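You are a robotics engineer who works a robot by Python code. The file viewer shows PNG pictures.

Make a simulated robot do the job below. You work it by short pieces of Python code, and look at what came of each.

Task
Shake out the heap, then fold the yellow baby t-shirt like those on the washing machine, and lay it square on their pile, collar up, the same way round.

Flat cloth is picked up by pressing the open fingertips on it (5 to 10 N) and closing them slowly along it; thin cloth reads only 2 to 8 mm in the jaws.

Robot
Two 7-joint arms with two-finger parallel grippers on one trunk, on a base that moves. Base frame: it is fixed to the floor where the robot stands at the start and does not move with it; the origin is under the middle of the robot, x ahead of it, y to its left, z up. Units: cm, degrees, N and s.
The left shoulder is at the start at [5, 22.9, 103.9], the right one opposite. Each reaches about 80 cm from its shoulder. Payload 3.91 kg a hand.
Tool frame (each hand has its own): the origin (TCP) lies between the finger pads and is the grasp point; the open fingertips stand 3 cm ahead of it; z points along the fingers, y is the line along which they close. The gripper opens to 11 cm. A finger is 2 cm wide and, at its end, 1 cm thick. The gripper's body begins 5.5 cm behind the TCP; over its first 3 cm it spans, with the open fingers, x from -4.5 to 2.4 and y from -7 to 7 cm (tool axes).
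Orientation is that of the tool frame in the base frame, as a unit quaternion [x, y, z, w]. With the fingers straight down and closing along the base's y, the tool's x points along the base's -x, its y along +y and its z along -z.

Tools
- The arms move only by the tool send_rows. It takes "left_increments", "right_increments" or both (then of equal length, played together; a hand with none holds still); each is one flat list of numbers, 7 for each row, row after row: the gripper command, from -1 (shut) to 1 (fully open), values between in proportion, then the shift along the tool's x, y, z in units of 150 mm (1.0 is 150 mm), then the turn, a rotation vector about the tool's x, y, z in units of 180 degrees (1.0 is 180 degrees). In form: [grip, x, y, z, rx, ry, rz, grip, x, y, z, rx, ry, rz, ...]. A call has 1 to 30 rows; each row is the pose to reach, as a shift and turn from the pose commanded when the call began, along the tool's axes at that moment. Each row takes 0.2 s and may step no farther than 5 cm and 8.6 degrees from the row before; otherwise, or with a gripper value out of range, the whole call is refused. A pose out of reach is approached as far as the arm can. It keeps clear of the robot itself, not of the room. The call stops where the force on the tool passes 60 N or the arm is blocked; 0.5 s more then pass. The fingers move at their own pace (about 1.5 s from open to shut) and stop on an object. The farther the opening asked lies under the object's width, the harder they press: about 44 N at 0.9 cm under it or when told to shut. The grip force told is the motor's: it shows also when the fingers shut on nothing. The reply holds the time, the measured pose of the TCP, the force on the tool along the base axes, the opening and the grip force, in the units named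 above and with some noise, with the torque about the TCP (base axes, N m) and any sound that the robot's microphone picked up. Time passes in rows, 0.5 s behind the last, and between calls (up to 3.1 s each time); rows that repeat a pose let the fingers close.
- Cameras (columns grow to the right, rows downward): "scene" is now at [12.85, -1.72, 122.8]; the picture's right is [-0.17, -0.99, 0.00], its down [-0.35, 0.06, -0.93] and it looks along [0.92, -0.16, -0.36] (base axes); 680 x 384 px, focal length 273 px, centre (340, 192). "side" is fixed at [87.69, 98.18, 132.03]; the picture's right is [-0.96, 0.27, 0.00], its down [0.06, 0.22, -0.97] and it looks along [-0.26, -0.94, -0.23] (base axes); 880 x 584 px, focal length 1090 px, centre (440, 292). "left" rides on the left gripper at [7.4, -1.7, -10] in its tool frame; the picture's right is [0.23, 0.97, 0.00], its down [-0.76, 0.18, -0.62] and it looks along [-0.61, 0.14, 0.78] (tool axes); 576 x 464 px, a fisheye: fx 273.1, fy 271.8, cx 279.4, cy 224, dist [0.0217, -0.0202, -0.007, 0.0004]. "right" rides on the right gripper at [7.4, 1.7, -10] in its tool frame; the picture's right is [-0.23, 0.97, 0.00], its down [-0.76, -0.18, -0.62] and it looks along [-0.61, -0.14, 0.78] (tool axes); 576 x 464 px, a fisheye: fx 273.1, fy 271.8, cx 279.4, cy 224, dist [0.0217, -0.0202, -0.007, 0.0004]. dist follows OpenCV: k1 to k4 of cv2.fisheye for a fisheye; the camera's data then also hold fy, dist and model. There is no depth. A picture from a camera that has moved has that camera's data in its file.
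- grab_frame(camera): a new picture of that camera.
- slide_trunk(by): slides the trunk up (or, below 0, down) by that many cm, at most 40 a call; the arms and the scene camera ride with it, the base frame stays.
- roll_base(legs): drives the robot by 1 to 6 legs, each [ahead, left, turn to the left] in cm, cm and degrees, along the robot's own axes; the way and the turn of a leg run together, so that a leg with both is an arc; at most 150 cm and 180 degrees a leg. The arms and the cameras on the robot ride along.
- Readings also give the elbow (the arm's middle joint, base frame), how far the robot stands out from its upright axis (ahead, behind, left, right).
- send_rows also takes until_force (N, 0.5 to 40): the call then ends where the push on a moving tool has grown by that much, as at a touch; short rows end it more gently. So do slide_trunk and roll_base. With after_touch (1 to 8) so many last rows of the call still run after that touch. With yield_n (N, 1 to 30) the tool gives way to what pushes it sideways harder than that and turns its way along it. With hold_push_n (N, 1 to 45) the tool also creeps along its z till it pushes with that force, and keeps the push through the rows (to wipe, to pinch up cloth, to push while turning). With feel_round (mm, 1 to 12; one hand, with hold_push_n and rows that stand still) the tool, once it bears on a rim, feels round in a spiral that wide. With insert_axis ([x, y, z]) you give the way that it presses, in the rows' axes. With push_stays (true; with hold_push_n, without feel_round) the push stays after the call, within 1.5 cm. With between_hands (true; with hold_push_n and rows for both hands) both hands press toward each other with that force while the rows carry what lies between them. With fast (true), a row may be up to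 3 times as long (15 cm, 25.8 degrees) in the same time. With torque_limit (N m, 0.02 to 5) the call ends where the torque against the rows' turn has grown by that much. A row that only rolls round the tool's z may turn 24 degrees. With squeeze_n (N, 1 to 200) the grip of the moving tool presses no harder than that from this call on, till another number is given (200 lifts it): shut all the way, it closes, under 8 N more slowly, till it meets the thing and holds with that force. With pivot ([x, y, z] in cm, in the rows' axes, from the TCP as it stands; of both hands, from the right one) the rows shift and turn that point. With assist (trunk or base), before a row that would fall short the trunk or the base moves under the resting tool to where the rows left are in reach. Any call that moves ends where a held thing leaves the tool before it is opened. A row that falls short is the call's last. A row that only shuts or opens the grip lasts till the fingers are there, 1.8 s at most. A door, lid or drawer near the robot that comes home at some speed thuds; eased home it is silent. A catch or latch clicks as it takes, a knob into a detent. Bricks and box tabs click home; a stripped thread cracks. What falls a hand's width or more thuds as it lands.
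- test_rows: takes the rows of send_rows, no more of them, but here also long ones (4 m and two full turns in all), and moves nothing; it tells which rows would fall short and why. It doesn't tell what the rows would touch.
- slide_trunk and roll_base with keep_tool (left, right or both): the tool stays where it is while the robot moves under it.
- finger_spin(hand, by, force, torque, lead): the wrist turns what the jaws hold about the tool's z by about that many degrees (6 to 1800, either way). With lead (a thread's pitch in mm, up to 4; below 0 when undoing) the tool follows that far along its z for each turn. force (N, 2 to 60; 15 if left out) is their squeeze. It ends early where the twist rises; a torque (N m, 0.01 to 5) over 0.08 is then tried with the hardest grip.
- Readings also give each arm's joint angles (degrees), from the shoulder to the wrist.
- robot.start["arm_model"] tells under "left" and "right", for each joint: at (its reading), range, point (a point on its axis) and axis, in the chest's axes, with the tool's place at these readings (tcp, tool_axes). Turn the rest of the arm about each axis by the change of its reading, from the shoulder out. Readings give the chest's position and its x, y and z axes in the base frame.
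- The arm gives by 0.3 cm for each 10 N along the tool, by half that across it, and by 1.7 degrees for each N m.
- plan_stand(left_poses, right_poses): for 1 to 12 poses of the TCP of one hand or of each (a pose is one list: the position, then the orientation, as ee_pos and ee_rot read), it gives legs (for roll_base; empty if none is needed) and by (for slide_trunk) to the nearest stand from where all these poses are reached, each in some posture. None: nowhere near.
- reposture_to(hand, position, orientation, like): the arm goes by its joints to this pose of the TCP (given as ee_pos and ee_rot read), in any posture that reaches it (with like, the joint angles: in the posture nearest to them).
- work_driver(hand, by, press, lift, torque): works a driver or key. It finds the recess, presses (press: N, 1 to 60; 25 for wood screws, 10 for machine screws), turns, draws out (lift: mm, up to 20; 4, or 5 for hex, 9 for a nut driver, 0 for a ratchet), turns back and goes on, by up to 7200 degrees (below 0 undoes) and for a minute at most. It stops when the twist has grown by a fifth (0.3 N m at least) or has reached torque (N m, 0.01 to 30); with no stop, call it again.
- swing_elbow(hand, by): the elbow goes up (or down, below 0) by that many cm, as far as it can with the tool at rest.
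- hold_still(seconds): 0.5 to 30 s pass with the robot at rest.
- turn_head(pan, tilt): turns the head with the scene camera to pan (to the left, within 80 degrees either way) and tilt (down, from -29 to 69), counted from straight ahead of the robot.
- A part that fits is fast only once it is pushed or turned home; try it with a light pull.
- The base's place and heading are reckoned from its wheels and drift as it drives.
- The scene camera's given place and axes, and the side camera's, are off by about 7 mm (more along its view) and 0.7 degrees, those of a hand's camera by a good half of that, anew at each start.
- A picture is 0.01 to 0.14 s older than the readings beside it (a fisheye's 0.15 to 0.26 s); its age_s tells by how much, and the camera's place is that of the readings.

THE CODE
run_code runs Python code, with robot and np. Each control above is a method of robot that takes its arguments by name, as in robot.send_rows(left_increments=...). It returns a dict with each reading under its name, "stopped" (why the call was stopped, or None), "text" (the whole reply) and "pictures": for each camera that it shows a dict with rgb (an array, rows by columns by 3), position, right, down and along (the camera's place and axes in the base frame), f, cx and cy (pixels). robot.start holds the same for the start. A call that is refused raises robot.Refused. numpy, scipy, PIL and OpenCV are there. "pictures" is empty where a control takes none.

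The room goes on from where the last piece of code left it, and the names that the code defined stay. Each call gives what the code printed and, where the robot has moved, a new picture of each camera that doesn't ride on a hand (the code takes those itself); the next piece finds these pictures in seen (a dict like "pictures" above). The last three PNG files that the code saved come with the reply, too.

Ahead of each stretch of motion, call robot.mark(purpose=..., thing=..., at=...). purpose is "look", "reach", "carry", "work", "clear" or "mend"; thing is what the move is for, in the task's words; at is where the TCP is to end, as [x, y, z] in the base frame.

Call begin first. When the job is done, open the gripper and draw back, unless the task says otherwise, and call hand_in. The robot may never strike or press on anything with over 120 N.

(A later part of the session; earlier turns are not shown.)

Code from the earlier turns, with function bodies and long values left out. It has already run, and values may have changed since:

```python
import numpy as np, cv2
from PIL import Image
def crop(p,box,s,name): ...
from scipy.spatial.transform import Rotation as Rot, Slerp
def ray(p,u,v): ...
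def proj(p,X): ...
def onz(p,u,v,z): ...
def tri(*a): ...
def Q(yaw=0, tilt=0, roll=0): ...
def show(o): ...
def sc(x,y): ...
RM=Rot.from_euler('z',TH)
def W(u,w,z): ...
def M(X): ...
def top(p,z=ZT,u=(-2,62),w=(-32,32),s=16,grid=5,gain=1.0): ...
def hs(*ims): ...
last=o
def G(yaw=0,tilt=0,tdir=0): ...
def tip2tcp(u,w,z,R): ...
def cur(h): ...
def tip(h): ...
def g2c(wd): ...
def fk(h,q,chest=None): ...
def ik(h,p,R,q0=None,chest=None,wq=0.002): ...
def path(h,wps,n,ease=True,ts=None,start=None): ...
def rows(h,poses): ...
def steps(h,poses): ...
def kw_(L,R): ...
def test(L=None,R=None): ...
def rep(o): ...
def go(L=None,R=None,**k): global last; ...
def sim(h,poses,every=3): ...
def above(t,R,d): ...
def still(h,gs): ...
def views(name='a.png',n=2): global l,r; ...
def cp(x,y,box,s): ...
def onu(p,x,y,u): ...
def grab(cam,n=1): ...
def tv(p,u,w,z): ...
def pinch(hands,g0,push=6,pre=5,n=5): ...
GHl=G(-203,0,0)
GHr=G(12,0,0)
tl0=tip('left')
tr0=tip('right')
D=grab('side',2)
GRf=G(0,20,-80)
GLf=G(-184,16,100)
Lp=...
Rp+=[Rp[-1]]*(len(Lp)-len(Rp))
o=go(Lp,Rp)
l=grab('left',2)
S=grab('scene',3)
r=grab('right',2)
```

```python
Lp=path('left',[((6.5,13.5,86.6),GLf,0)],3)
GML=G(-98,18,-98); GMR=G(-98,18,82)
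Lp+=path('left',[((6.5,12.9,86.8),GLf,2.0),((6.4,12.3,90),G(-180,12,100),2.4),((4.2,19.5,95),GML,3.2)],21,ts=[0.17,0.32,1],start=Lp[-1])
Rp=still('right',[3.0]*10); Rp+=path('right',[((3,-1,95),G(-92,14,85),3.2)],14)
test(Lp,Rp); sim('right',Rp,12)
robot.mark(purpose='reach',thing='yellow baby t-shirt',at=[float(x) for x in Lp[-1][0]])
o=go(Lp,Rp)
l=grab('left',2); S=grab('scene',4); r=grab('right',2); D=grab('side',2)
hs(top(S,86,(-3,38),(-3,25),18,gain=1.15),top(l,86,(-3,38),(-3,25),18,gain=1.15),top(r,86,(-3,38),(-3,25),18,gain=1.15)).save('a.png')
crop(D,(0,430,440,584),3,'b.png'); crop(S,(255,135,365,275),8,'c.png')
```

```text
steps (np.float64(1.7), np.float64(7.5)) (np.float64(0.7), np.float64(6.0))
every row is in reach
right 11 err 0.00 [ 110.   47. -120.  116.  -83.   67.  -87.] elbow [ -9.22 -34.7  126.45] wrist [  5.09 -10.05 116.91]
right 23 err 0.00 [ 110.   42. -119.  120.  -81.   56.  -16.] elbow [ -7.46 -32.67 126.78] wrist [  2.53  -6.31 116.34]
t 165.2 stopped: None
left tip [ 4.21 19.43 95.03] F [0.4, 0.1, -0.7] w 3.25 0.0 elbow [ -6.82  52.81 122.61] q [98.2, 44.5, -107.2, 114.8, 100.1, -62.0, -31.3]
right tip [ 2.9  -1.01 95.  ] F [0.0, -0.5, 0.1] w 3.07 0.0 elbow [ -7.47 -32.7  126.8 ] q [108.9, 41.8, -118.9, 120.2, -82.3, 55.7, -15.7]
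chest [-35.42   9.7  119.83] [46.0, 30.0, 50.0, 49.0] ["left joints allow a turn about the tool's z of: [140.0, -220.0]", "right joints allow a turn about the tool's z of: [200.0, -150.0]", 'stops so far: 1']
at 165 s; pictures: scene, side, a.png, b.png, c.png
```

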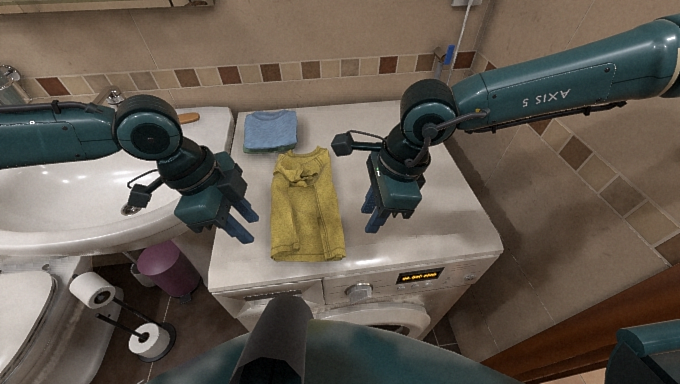

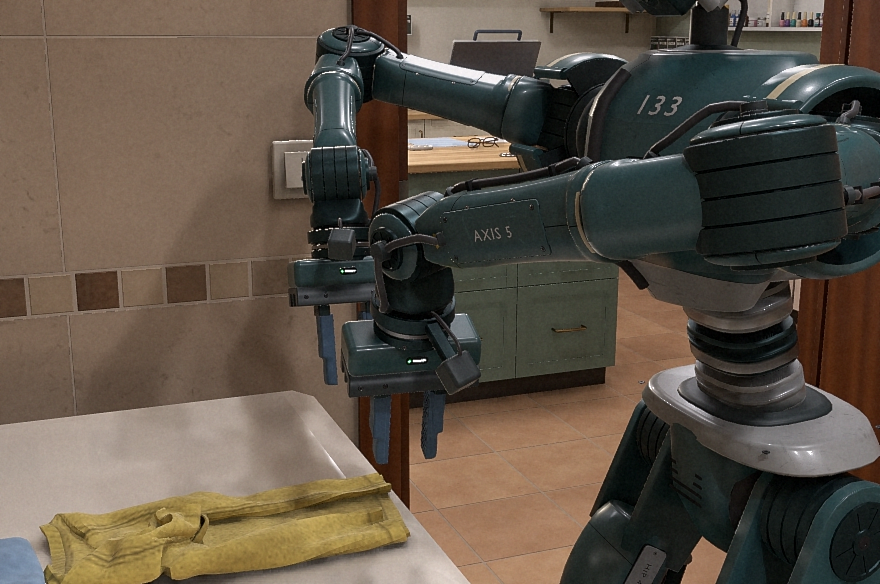

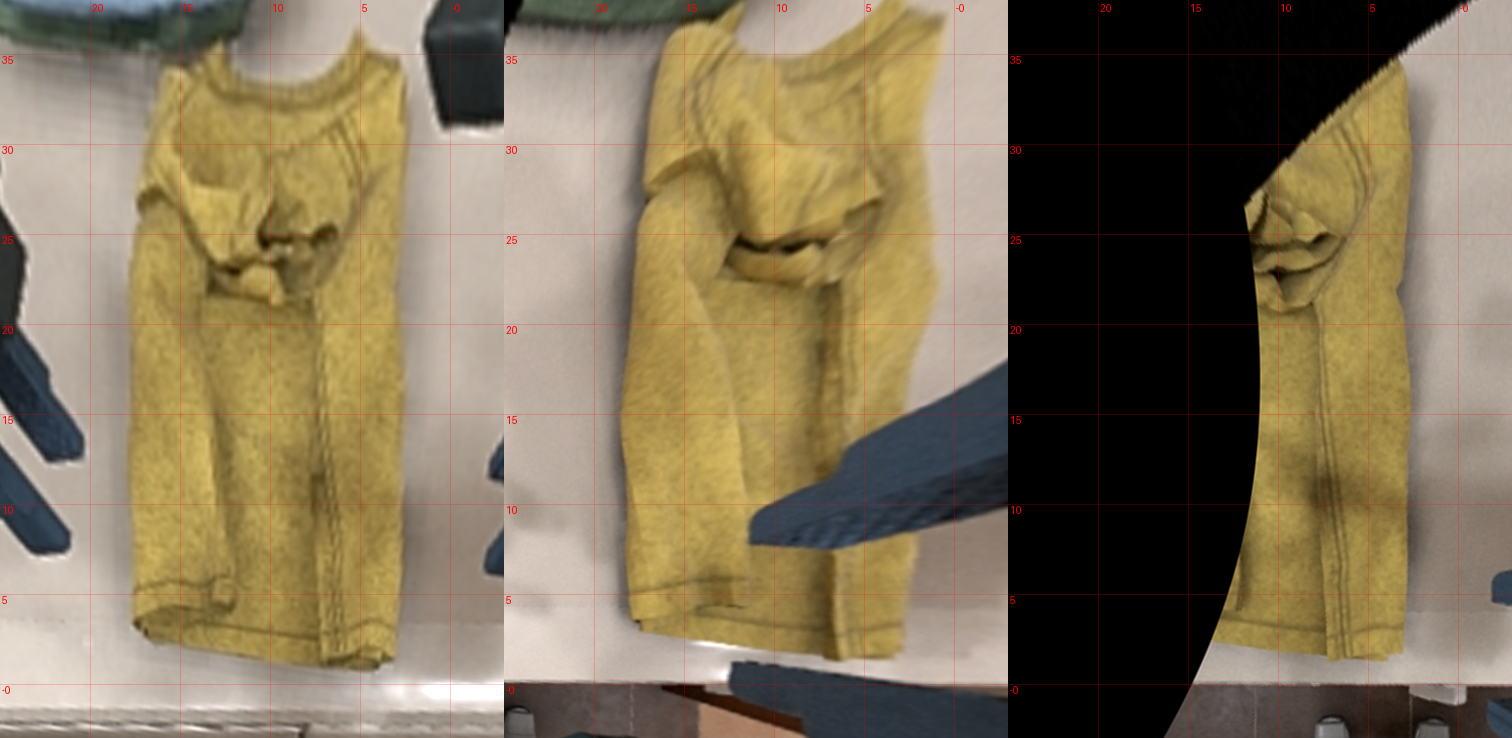

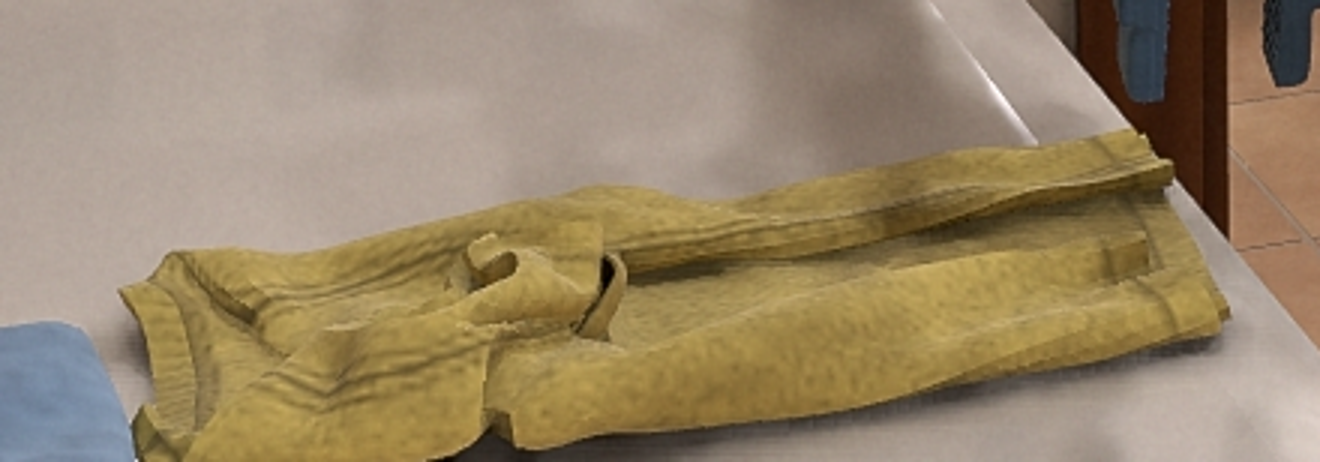

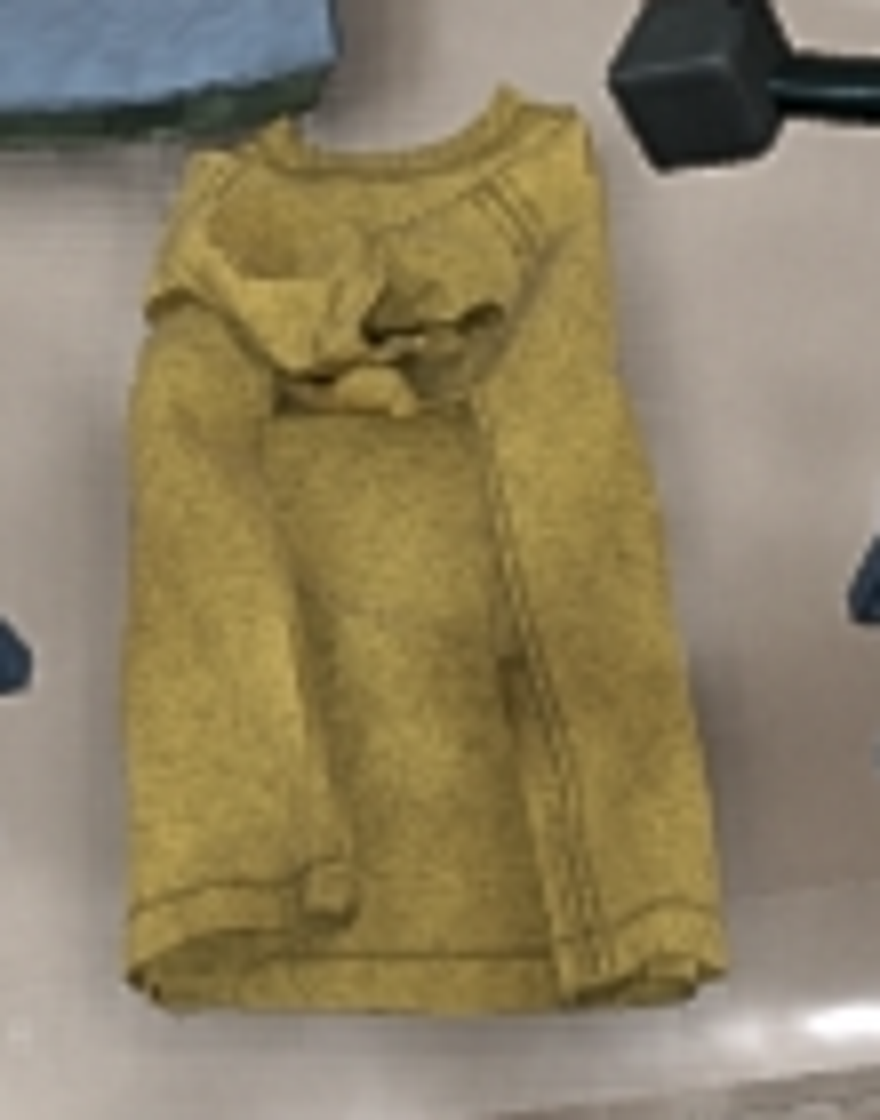

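```python
GML=G(-92,19,-92); GMR=G(-92,19,88)
Lp=path('left',[((10.5,15.9,90.5),GML,2.2),((10.5,14.9,86.7),GML,2.2)],10,ts=[0.65,1]); Rp=path('right',[((10,4.7,90),GMR,2.2),((10,5.7,86.2),GMR,2.2)],10,ts=[0.65,1])
test(Lp,Rp)
robot.mark(purpose='reach',thing='yellow baby t-shirt',at=[float(x) for x in Rp[-1][0]])
o=go(Lp,Rp)
tl0=tip('left'); tr0=tip('right')
Lp=still('left',[2.2]*5)+path('left',[(tl0+[-4.9,0,0],GML,2.2)],9); Rp=still('right',[2.2]*5)+path('right',[(tr0+[-4.3,0,0],GMR,2.2)],9)
robot.mark(purpose='work',thing='yellow baby t-shirt',at=[float(x) for x in Rp[-1][0]])
o=go(Lp,Rp,hold_push_n=3)
S=grab('scene',3); D=grab('side',2)
crop(D,(40,430,480,584),3,'b.png'); top(S,86,(-8,38),(-3,25),22,gain=1.15).save('a.png')
```

```text
steps (np.float64(2.0), np.float64(1.1)) (np.float64(2.5), np.float64(1.0))
every row is in reach
t 167.7 stopped: None
left tip [10.5  14.93 86.71] F [0.0, -0.1, -0.2] w 2.24 0.2 elbow [ -2.72  46.83 118.5 ] q [88.6, 31.1, -110.9, 95.4, 97.3, -51.4, -32.2]
right tip [ 9.98  5.66 86.13] F [-0.4, -0.4, 0.1] w 2.27 0.0 elbow [ -2.09 -25.63 120.41] q [92.8, 26.3, -117.8, 95.4, -80.6, 45.8, -25.8]
chest [-35.43   9.73 119.9 ] [52.0, 30.0, 44.0, 42.0] ["left joints allow a turn about the tool's z of: [140.0, -220.0]", "right joints allow a turn about the tool's z of: [220.0, -140.0]", 'stops so far: 1']
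t 171.1 stopped: None
left tip [ 5.63 14.6  86.01] F [1.3, 0.2, 2.3] w 2.24 0.5 elbow [ -3.32  47.9  118.6 ] q [88.8, 33.4, -113.2, 106.1, 88.9, -49.3, -20.4]
right tip [ 5.68  5.88 85.64] F [0.2, -0.4, 3.0] w 2.27 0.1 elbow [ -2.48 -26.4  121.01] q [94.3, 27.9, -120.9, 105.3, -89.1, 42.4, -14.0]
chest [-35.45   9.72 119.9 ] [47.0, 30.0, 45.0, 42.0] ["left joints allow a turn about the tool's z of: [150.0, -190.0]", "right joints allow a turn about the tool's z of: [200.0, -150.0]", 'stops so far: 1']
at 171 s; pictures: scene, side, b.png, a.png
```

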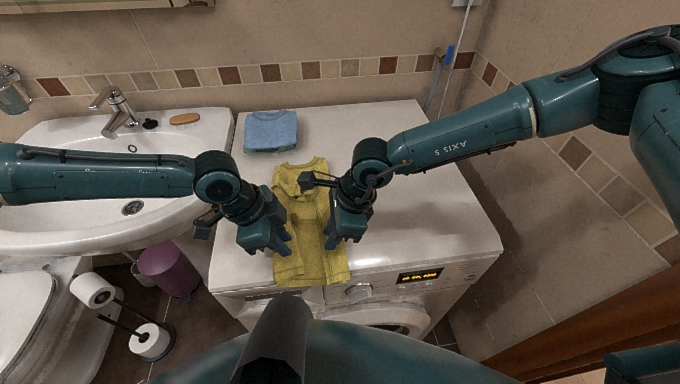

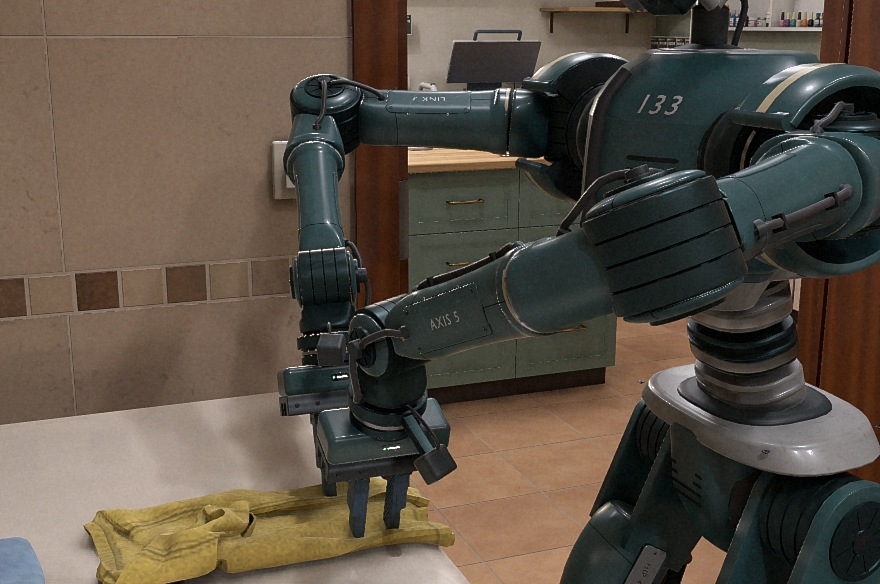

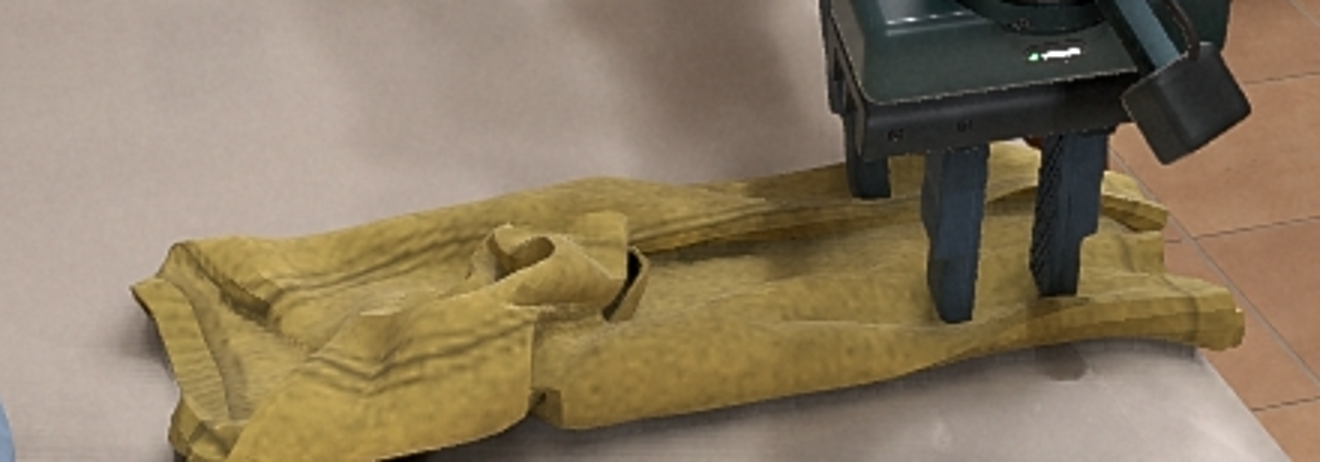

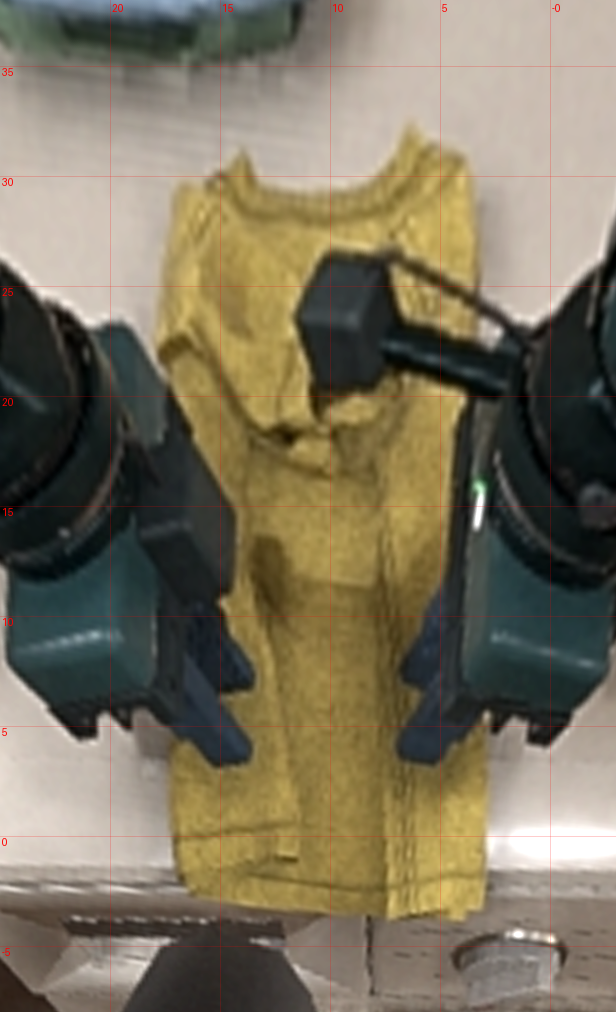

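```python
tl0=tip('left'); tr0=tip('right')
for tilt in (45,52,58):
    AL=G(-112,tilt,-22); AR=G(-68,tilt,22)
    Lp=path('left',[(tl0+[-0.3,0.8,3.5],GML,3.0),((-3,16.5,90.5),G(-102,33,-45),3.8),((-4.5,16.8,86),AL,3.8),((0,15,85.3),AL,3.8)],20)
    Rp=path('right',[(tr0+[-0.3,-0.8,3.5],GMR,3.0),((-4,4,90),G(-80,33,45),3.8),((-5.2,3.5,85.5),AR,3.8),((-0.3,5.4,84.9),AR,3.8)],20)
    print(tilt); test(Lp,Rp); sim('right',Rp,5); sim('left',Lp,5)
```

```text
45
steps (np.float64(1.9), np.float64(4.1)) (np.float64(2.2), np.float64(4.2))
left hand would fall short: row 12, 13, 14 (row 12: joint 4 at its end (1 is at the shoulder); short by 0.9 cm and 4.0 degrees; another posture of the arm reaches the last pose; with assist the robot looks for a place from which the rows are in reach)
right hand would fall short: row 12, 13, 14, 15, 16, 17, 18, 19, 20 (row 12: joint 4 at its end (1 is at the shoulder); short by 0.9 cm and 4.0 degrees; another posture of the arm reaches the last pose; with assist the robot looks for a place from which the rows are in reach)
right 4 err 0.00 [ 100.   33. -121.  117.  -99.   43.   -6.] elbow [ -4.09 -28.97 123.59] wrist [  1.56  -2.69 110.13]
right 9 err 0.00 [  86.   41. -118.  143. -150.   62.   18.] elbow [ -6.46 -32.57 117.17] wrist [-12.55  -4.46 108.43]
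right 14 err 1.90 [ 100.   -1. -146.  141. -163.   81.   58.] elbow [  0.16 -11.52 123.86] wrist [-18.81  -0.76 103.17]
right 19 err 1.51 [ 101.   -1. -146.  132. -163.   75.   53.] elbow [  0.14 -11.74 124.11] wrist [-14.67   1.01 101.27]
left 4 err 0.00 [  94.   39. -113.  117.   82.  -50.  -14.] elbow [ -4.94  50.51 120.82] wrist [  2.31  23.17 110.59]
left 9 err 0.00 [  81.   48. -111.  143.   35.  -61.    8.] elbow [ -8.21  54.06 115.88] wrist [-11.14  24.92 109.08]
left 14 err 0.00 [  69.   38. -122.  143.    0.  -83.   12.] elbow [ -6.79  50.1  109.6 ] wrist [-17.94  23.   102.86]
left 19 err 0.00 [  70.   34. -120.  134.    2.  -79.   10.] elbow [ -5.4   48.12 109.7 ] wrist [-14.42  20.83 100.86]
52
steps (np.float64(2.0), np.float64(4.4)) (np.float64(2.3), np.float64(4.6))
left hand would fall short: row 11, 12, 13, 14, 15 (row 11: joint 4 at its end (1 is at the shoulder); short by 0.7 cm and 4.0 degrees; another posture of the arm reaches the last pose; with assist the robot looks for a place from which the rows are in reach)
right hand would fall short: row 11, 12, 13, 14, 15, 16, 17, 18, 19, 20 (row 11: joint 4 at its end (1 is at the shoulder); short by 0.6 cm and 3.0 degrees; another posture of the arm reaches the last pose; with assist the robot looks for a place from which the rows are in reach)
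right 4 err 0.00 [ 100.   34. -121.  119. -101.   44.   -4.] elbow [ -4.22 -29.21 123.49] wrist [  0.92  -2.77 110.13]
right 9 err 0.25 [  87.   40. -121.  143. -154.   63.   21.] elbow [ -5.83 -31.8  117.44] wrist [-13.19  -4.22 108.  ]
right 14 err 3.22 [  98.   -6. -146.  141. -163.   90.   61.] elbow [  0.06  -9.01 122.49] wrist [-20.48  -0.03 102.46]
right 19 err 3.31 [  98.   -6. -146.  132. -163.   84.   56.] elbow [  0.05  -9.11 122.76] wrist [-16.54   2.09 100.33]
left 4 err 0.00 [  94.   40. -113.  119.   80.  -50.  -13.] elbow [ -5.1   50.73 120.77] wrist [  1.69  23.26 110.6 ]
left 9 err 0.22 [  82.   47. -114.  143.   30.  -63.   10.] elbow [ -7.83  53.67 115.95] wrist [-11.91  24.79 108.66]
left 14 err 0.00 [  66.   38. -125.  143.  -10.  -85.   14.] elbow [ -7.3   50.12 108.55] wrist [-19.4   23.55 101.35]
left 19 err 0.00 [  67.   34. -123.  134.  -10.  -81.   13.] elbow [ -5.99  48.16 108.42] wrist [-16.07  21.5   98.85]
58
steps (np.float64(2.2), np.float64(4.8)) (np.float64(2.5), np.float64(4.8))
left hand would fall short: row 10, 11, 12, 13, 14, 15, 16 (row 10: joint 4 at its end (1 is at the shoulder); short by 0.3 cm and 2.0 degrees; another posture of the arm reaches the last pose; with assist the robot looks for a place from which the rows are in reach)
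right hand would fall short: row 11, 12, 13, 14, 15, 16, 17, 18, 19, 20 (row 11: joint 4 at its end (1 is at the shoulder); short by 0.9 cm and 6.0 degrees; another posture of the arm reaches the last pose; with assist the robot looks for a place from which the rows are in reach)
right 4 err 0.00 [ 100.   34. -121.  120. -104.   44.   -2.] elbow [ -4.35 -29.46 123.33] wrist [  0.27  -2.85 110.12]
right 9 err 0.62 [  87.   38. -123.  143. -158.   65.   24.] elbow [ -5.2  -30.95 117.67] wrist [-13.76  -4.05 107.33]
right 14 err 4.29 [  96.   -9. -146.  141. -163.   97.   63.] elbow [ -0.14  -7.3  121.2 ] wrist [-21.74   0.53 101.82]
right 19 err 4.77 [  96.   -9. -146.  131. -163.   92.   59.] elbow [ -0.16  -7.23 121.44] wrist [-18.01   2.93  99.49]
left 4 err 0.00 [  94.   40. -113.  120.   78.  -50.  -12.] elbow [ -5.26  50.96 120.7 ] wrist [  1.06  23.35 110.6 ]
left 9 err 0.69 [  84.   44. -118.  143.   26.  -63.   14.] elbow [ -7.03  52.9  116.53] wrist [-12.43  24.58 107.99]
left 14 err 0.00 [  66.   36. -130.  142.  -19.  -87.   18.] elbow [ -7.02  49.53 108.23] wrist [-20.52  23.97  99.94]
left 19 err 0.00 [  66.   32. -128.  132.  -20.  -84.   18.] elbow [ -5.84  47.54 107.92] wrist [-17.3   21.99  96.96]
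at 171 s; pictures: scene, side
```

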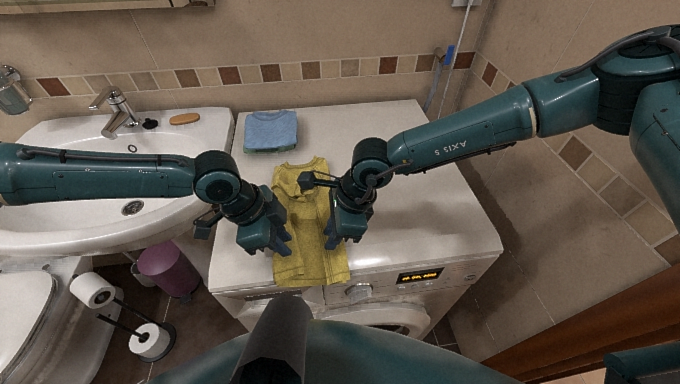

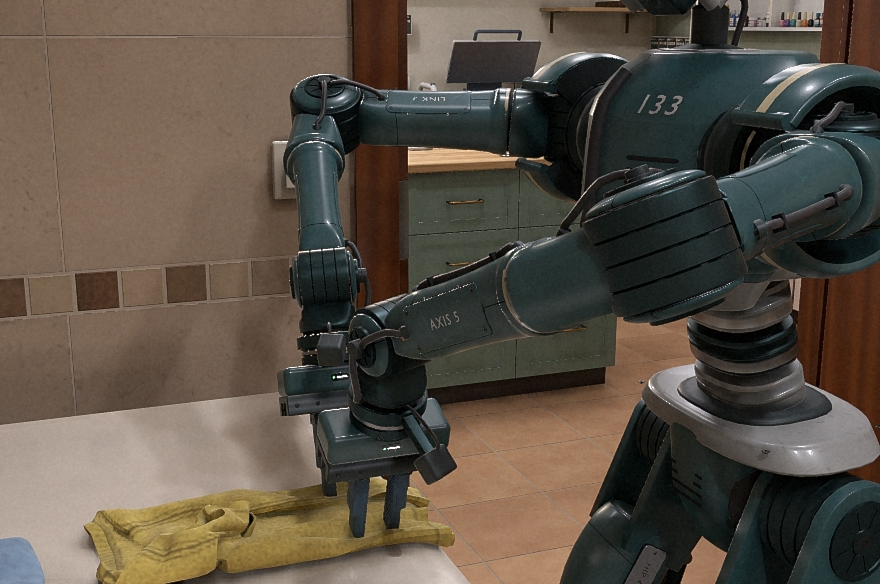

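```python
cp0=np.array(last['chest position']); cR0=Rot.from_matrix(np.array(last['chest axes']).T)
for dz in (0,8):
  for tilt in (40,50):
    for td in (22,35,48):
        AR=G(-90+td,tilt,td); out=[]
        for t in ((-3.8,4,85),(-0.3,5.4,84.9)):
            q,e,pts=ik('right',tip2tcp(*t,AR),AR,[90,40,-120,125,-140,60,0],chest=(cp0+[0,0,dz],cR0)); out.append('%.1f %s %s'%(e,q.round(0),M(pts[3]).round(0)))
        print(dz,tilt,td,out)
```

```text
0 40 22 ['0.8 [ 100.    2. -146.  138. -163.   76.   51.] [  0. -13. 123.]', '0.1 [ 102.    3. -146.  132. -163.   68.   50.] [  0. -14. 125.]']
0 40 35 ['2.6 [  42.   46.  -86.  138. -163.   70.  -33.] [-15. -34. 103.]', '1.3 [  55.   42.  -97.  132. -163.   67.  -24.] [-11. -33. 106.]']
0 40 48 ['0.0 [  36.   51.  -82.  137. -163.   59.  -47.] [-18. -36. 103.]', '0.0 [  70.   44. -112.  131. -163.   51.  -25.] [ -9. -34. 111.]']
0 50 22 ['3.3 [  96.   -6. -146.  137. -163.   90.   57.] [  0.  -9. 121.]', '2.8 [  99.   -5. -146.  132. -163.   81.   55.] [  0. -10. 123.]']
0 50 35 ['0.6 [ -40.  -22.   -8.  138. -163.   64. -144.] [-47.  -1.  97.]', '1.6 [ -32.  -22.   -7.  132. -163.   66. -142.] [-44.  -1.  95.]']
0 50 48 ['0.0 [  -8.   42.  -41.  136. -163.   50.  -80.] [-32. -33.  96.]', '0.0 [  10.   44.  -54.  131. -163.   49.  -68.] [-26. -34.  97.]']
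8 40 22 ['3.4 [  86.    1. -146.  124. -163.   76.   46.] [  0. -13. 124.]', '2.5 [  88.    1. -146.  119. -163.   68.   44.] [  0. -13. 125.]']
8 40 35 ['2.5 [ -35.  -22.   -3.  125. -163.   62. -147.] [-45.  -1. 103.]', '3.2 [ -15.   13.  -25.  120. -163.   60. -101.] [-37. -20.  98.]']
8 40 48 ['0.0 [  -7.   34.  -43.  124. -163.   54.  -86.] [-33. -29. 102.]', '0.0 [  17.   41.  -66.  119. -163.   50.  -65.] [-23. -32. 105.]']
8 50 22 ['6.3 [  83.   -5. -146.  123. -163.   87.   50.] [ -0.  -9. 123.]', '5.6 [  86.   -5. -146.  119. -163.   80.   49.] [  0. -10. 124.]']
8 50 35 ['0.0 [ -35.   -2.  -15.  123. -163.   45. -125.] [-47. -12. 102.]', '0.0 [ -30.  -12.  -11.  119. -163.   50. -134.] [-44.  -7. 101.]']
8 50 48 ['0.0 [ -14.   36.  -40.  122. -163.   37.  -90.] [-35. -30. 102.]', '0.0 [  -2.   36.  -47.  117. -163.   38.  -83.] [-30. -30. 102.]']
at 171 s; pictures: none, as the robot has not moved
```

```python
def GT(t,lean,yaw=0):
    # closing axis in the u-z plane, fingers forward by t, fingertips leaned to +w by lean
    return Rot.from_euler('z',yaw,degrees=True)*G(-90,t,0)*Rot.from_euler('y',lean,degrees=True)
print(RM.inv().apply(GT(30,15).apply(np.eye(3))))
for t in (28,32,36):
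    AL=GT(t+4,-20); AR=GT(t,14)
    gl=np.array([0.6,15,85.2]); gr=np.array([0.0,5.4,84.6])
    Lp=path('left',[(tl0+[-0.8,0.8,3.8],GML,3.0),(above(gl,AL,5.5),AL,5),(gl,AL,5)],16)
    Rp=path('right',[(tr0+[-0.8,-0.8,3.8],GMR,3.0),(above(gr,AR,5.5),AR,5),(gr,AR,5)],16)
    print(t); test(Lp,Rp); sim('right',Rp,8)
```

```text
[[-0.13  0.97  0.22]
 [ 0.87 -0.    0.5 ]
 [ 0.48  0.26 -0.84]]
28
steps (np.float64(2.2), np.float64(3.8)) (np.float64(2.0), np.float64(3.5))
every row is in reach
right 7 err 0.00 [  94.   35. -117.  130. -124.   56.   15.] elbow [ -4.29 -29.69 120.95] wrist [ -5.51  -1.82 109.75]
right 15 err 0.00 [  82.   29. -121.  130. -153.   67.   27.] elbow [ -3.08 -26.78 115.06] wrist [-10.02   0.07 103.45]
32
steps (np.float64(2.3), np.float64(4.1)) (np.float64(2.2), np.float64(3.8))
every row is in reach
right 7 err 0.00 [  93.   35. -117.  132. -128.   58.   17.] elbow [ -4.36 -29.83 120.21] wrist [ -6.41  -1.83 109.49]
right 15 err 0.00 [  80.   28. -121.  131. -159.   71.   29.] elbow [ -3.23 -26.62 113.93] wrist [-11.31   0.07 102.7 ]
36
steps (np.float64(2.4), np.float64(4.4)) (np.float64(2.3), np.float64(4.1))
left hand would fall short: row 12 (row 12: joint 4 at its end (1 is at the shoulder); short by 0.6 cm and 4.0 degrees; another posture of the arm reaches the last pose; with assist the robot looks for a place from which the rows are in reach)
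right 7 err 0.00 [  91.   36. -116.  133. -132.   60.   19.] elbow [ -4.43 -29.94 119.47] wrist [ -7.29  -1.83 109.2 ]
right 15 err 0.01 [  88.   21. -132.  131. -163.   71.   43.] elbow [ -1.18 -22.91 117.58] wrist [-12.54   0.07 101.87]
at 171 s; pictures: scene, side
```

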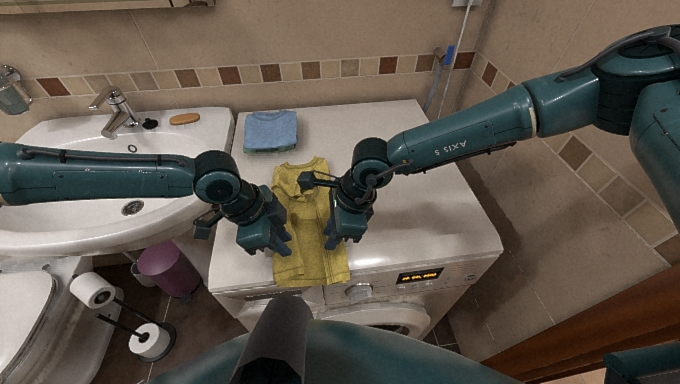

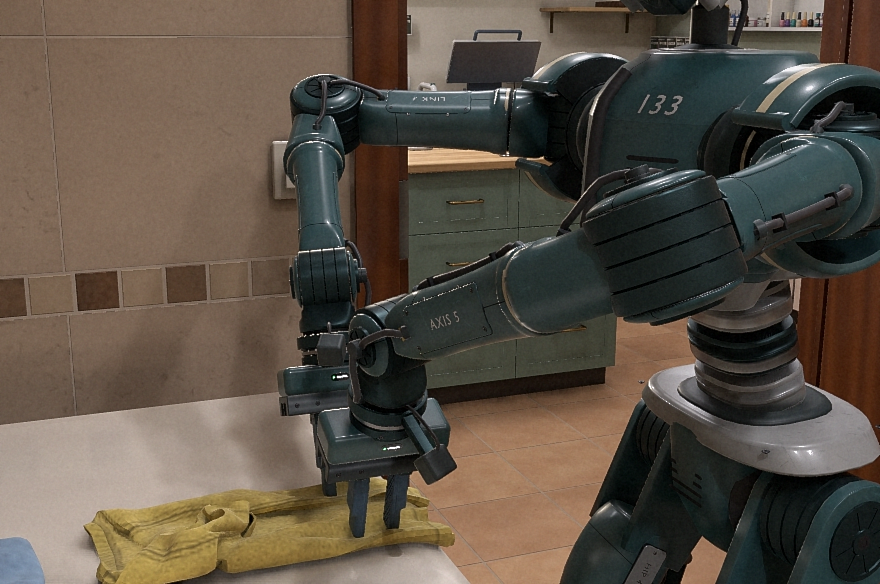

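```python
AL=GT(36,-20); AR=GT(34,14)
gl=np.array([0.6,15,85.2]); gr=np.array([0.0,5.4,84.6])
Lp=path('left',[(tl0+[-0.8,0.8,3.8],GML,3.0),(above(gl,AL,5.5),AL,5)],12)
Rp=path('right',[(tr0+[-0.8,-0.8,3.8],GMR,3.0),(above(gr,AR,5.5),AR,5)],12)
robot.mark(purpose='reach',thing='yellow baby t-shirt',at=[float(x) for x in tip2tcp(*gr,AR)])
o=go(Lp,Rp)
l=grab('left',3); S=grab('scene',3); r=grab('right',3); D=grab('side',3)
hs(*[Image.fromarray(p['rgb']).crop((140,0,420,280)).resize((840,840),Image.BICUBIC) for p in (l,r)]).save('a.png'); crop(D,(340,450,500,584),8,'b.png'); crop(S,(255,235,375,315),10,'c.png')
```

```text
t 174.0 stopped: None
left tip [-2.23 16.83 89.22] F [-0.5, 0.2, -0.6] w 5.05 0.1 elbow [ -6.87  52.31 114.49] q [79.4, 43.1, -119.4, 143.9, 13.8, -70.0, 23.7]
right tip [-2.98  4.06 89.  ] F [-0.1, -0.5, 0.5] w 5.12 0.1 elbow [ -2.07 -25.53 119.1 ] q [90.8, 25.8, -126.9, 141.8, -156.8, 76.4, 38.6]
chest [-35.42   9.72 119.85] [41.0, 30.0, 50.0, 42.0] ["left joints allow a turn about the tool's z of: [230.0, -240.0]", "right joints allow a turn about the tool's z of: [170.0, -240.0]", 'stops so far: 1']
at 174 s; pictures: scene, side, a.png, b.png, c.png
```

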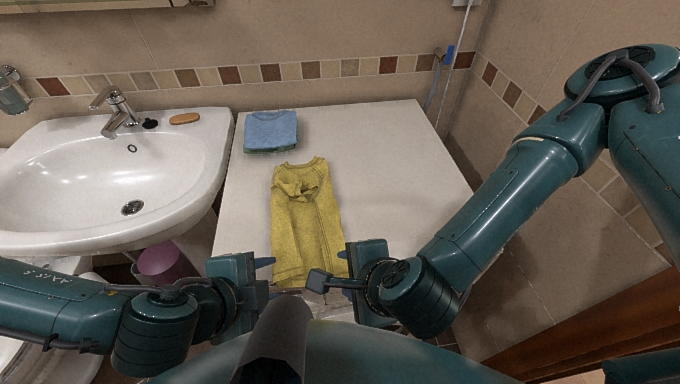

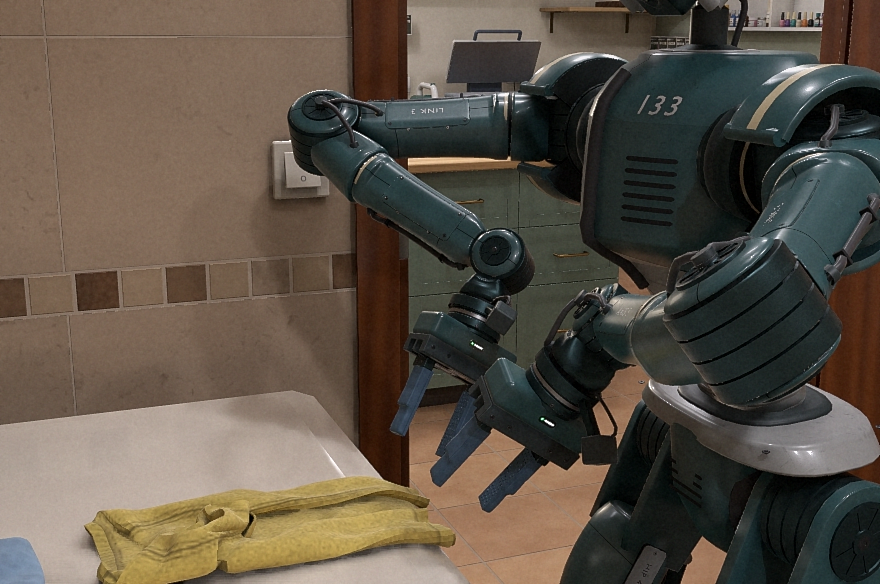

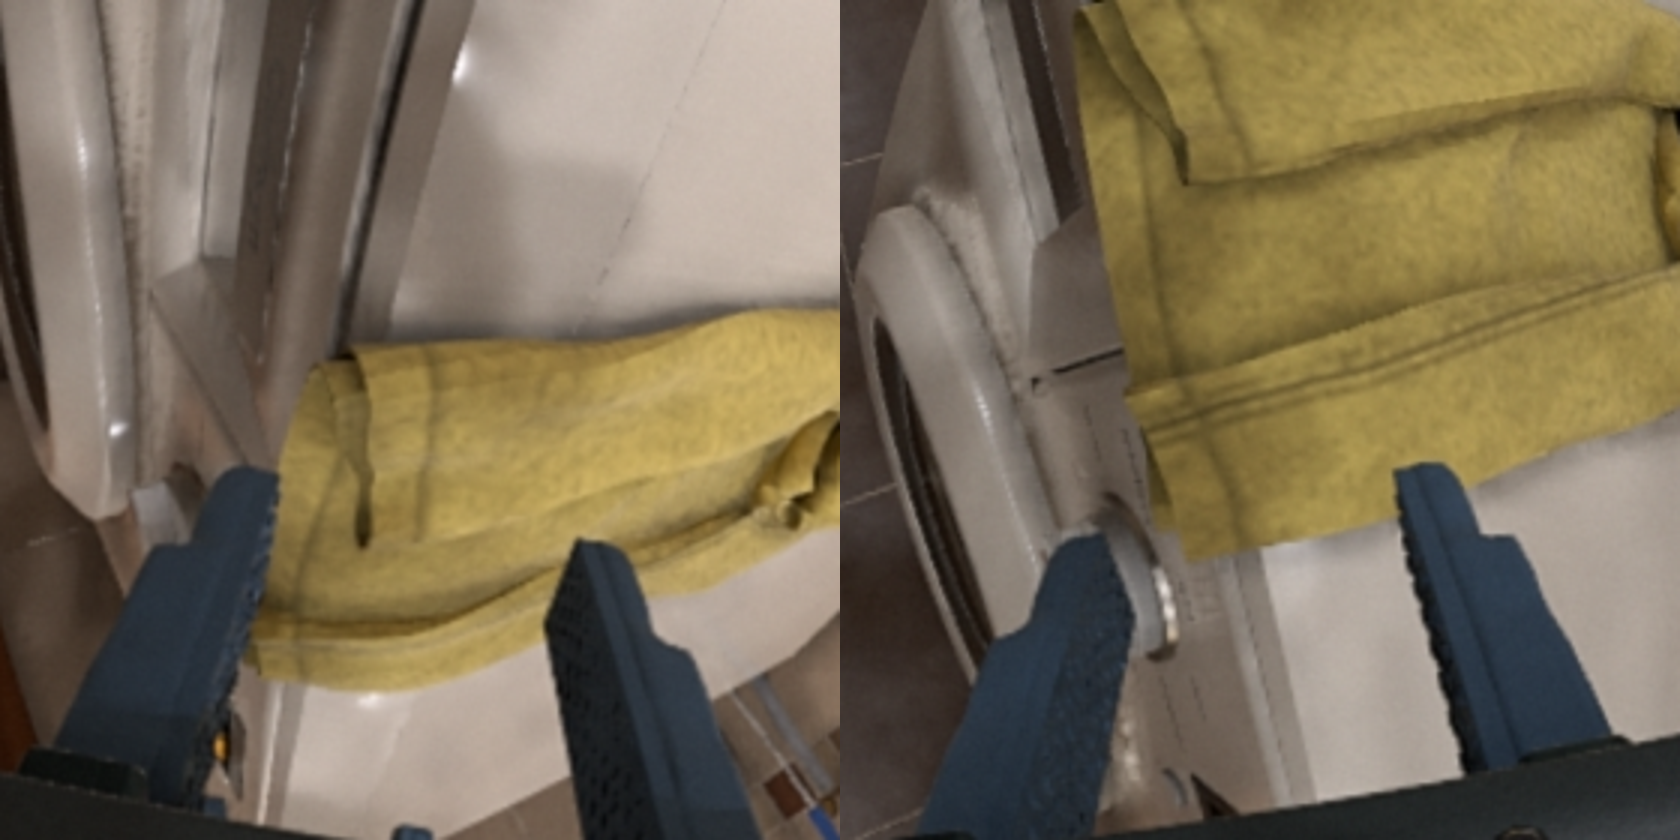

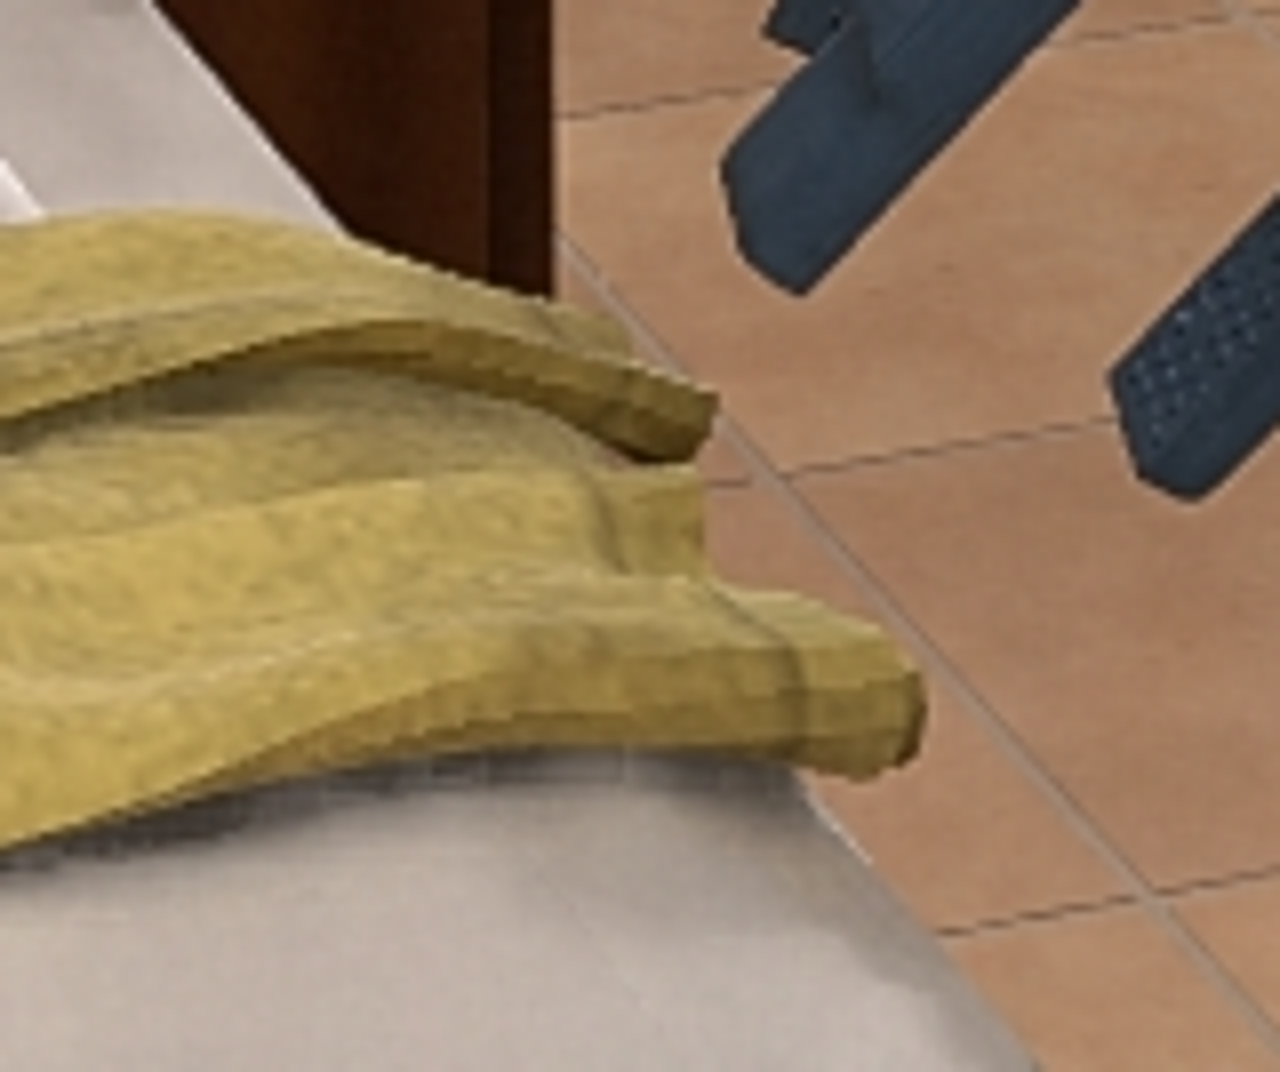

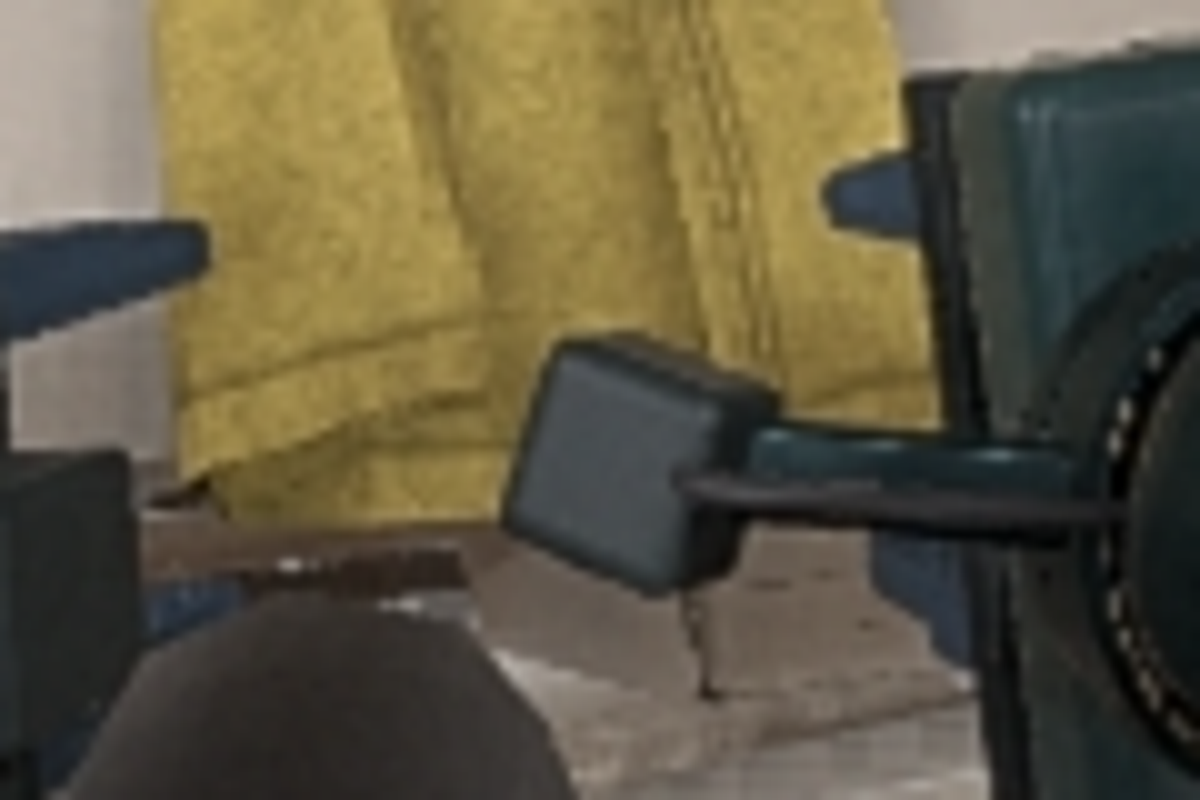

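```python
bh=(140,0);bd=(340,450);bs=(255,235)
def T(nm,L=None,R=None,Dd=None,Ss=None):
    A=[]
    if L: A.append((l,*cp(*L,bh,3)))
    if R: A.append((r,*cp(R[0]-840,R[1],bh,3)))
    if Dd: A.append((D,*cp(*Dd,bd,8)))
    if Ss: A.append((S,*cp(*Ss,bs,10)))
    X,e=tri(*A); print(nm,M(X),e)
T('L base',(318,366),(1076,12),None,(230,520))
T('L fold top',(356,350),(1110,2),(925,690),(185,480))
T('L flap in',(362,545),(1187,183),(700,480),(485,400))
T('R flap in',(245,620),(1125,392),(685,460))
T('R outer',(262,672),(1185,560),(615,318))
T('R outer2',None,(1185,560),(615,318))
def onplane(p,x,y,ax,val):
    o_,d=ray(p,x,y); o_=M(o_); d=RM.inv().apply(d); return o_+d*(val-o_[ax])/d[ax]
for z in (83.8,84.2):
    print('edge',onplane(l,*cp(395,310,bh,3),2,z),onplane(l,*cp(440,150,bh,3),2,z),onplane(r,*cp(1270-840,600,bh,3),2,z),onplane(r,*cp(1240-840,600,bh,3),2,z),onplane(D,*cp(900,900,bd,8),2,z),onplane(D,*cp(250,120,bd,8),2,z))
for w in (14,15,16): print('L base hem',onplane(l,*cp(290,420,bh,3),1,w))
```

```text
L base [-1.74 16.8  83.87] [0.09, 0.16, 0.22]
L fold top [-1.35 17.24 84.74] [0.52, 0.47, 0.52, 0.05]
L flap in [-0.79 11.71 85.49] [0.32, 0.05, 0.17, 0.18]
R flap in [-2.66  7.21 83.63] [0.18, 0.12, 0.18]
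R outer [-2.48  3.39 83.94] [0.47, 0.34, 0.44]
R outer2 [-2.72  3.25 84.1 ] [0.28, 0.28]
edge [ 0.07 18.03 83.8 ] [ 0.17 22.01 83.8 ] [-0.32  1.16 83.8 ] [-1.16  1.48 83.8 ] [-0.39 19.6  83.8 ] [-0.64 -5.27 83.8 ]
edge [-0.22 18.36 84.2 ] [-0.13 22.21 84.2 ] [-0.52  1.32 84.2 ] [-1.34  1.63 84.2 ] [-0.1  20.31 84.2 ] [-0.34 -4.36 84.2 ]
L base hem [-1.43 14.   82.54]
L base hem [-1.98 15.   83.5 ]
L base hem [-2.53 16.   84.47]
at 174 s; pictures: none, as the robot has not moved
```

```python
def NF(u,w,z,R,g):
    y=RM.inv().apply(R.apply([0,1,0.])); return (np.array([u,w,z])+y*g/2,R,g)
wl,wr=15.3,5.3
Lw=[NF(-3.2,wl+0.5,84.2,AL,7.0),NF(-2.0,wl,82.4,AL,7.4),NF(-0.85,wl,82.3,AL,7.4)]
Rw=[NF(-4.0,wr-0.4,83.3,AR,7.4),NF(-2.7,wr,81.2,AR,8.0),NF(-1.35,wr,81.1,AR,8.0)]
Lp=path('left',Lw,10,ts=[0.45,0.75,1]); Rp=path('right',Rw,10,ts=[0.45,0.75,1])
test(Lp,Rp)
robot.mark(purpose='reach',thing='yellow baby t-shirt',at=[float(x) for x in Rp[-1][0]])
o=go(Lp,Rp,until_force=4)
l=grab('left',2); r=grab('right',2); D=grab('side',2)
hs(*[Image.fromarray(p['rgb']).crop((120,20,420,300)).resize((840,784),Image.BICUBIC) for p in (l,r)]).save('a.png'); crop(D,(340,450,520,584),7,'b.png')
```

```text
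steps (np.float64(1.1), np.float64(0.3)) (np.float64(1.2), np.float64(0.1))
every row is in reach
t 178.0 stopped: None
left tip [ 2.11 15.29 84.41] F [-2.0, -0.2, -0.7] w 7.36 1.0 elbow [ -5.86  50.39 112.51] q [75.3, 38.5, -119.8, 130.3, 10.3, -62.0, 23.9]
right tip [ 1.99  5.34 83.35] F [-0.7, -0.4, 1.8] w 8.12 0.2 elbow [ -1.75 -24.34 116.61] q [86.1, 23.4, -129.8, 126.8, -161.4, 66.0, 37.1]
chest [-35.45   9.73 119.9 ] [42.0, 30.0, 48.0, 40.0] ["left joints allow a turn about the tool's z of: [230.0, -240.0]", "right joints allow a turn about the tool's z of: [160.0, -230.0]", 'stops so far: 1']
at 178 s; pictures: scene, side, a.png, b.png
```

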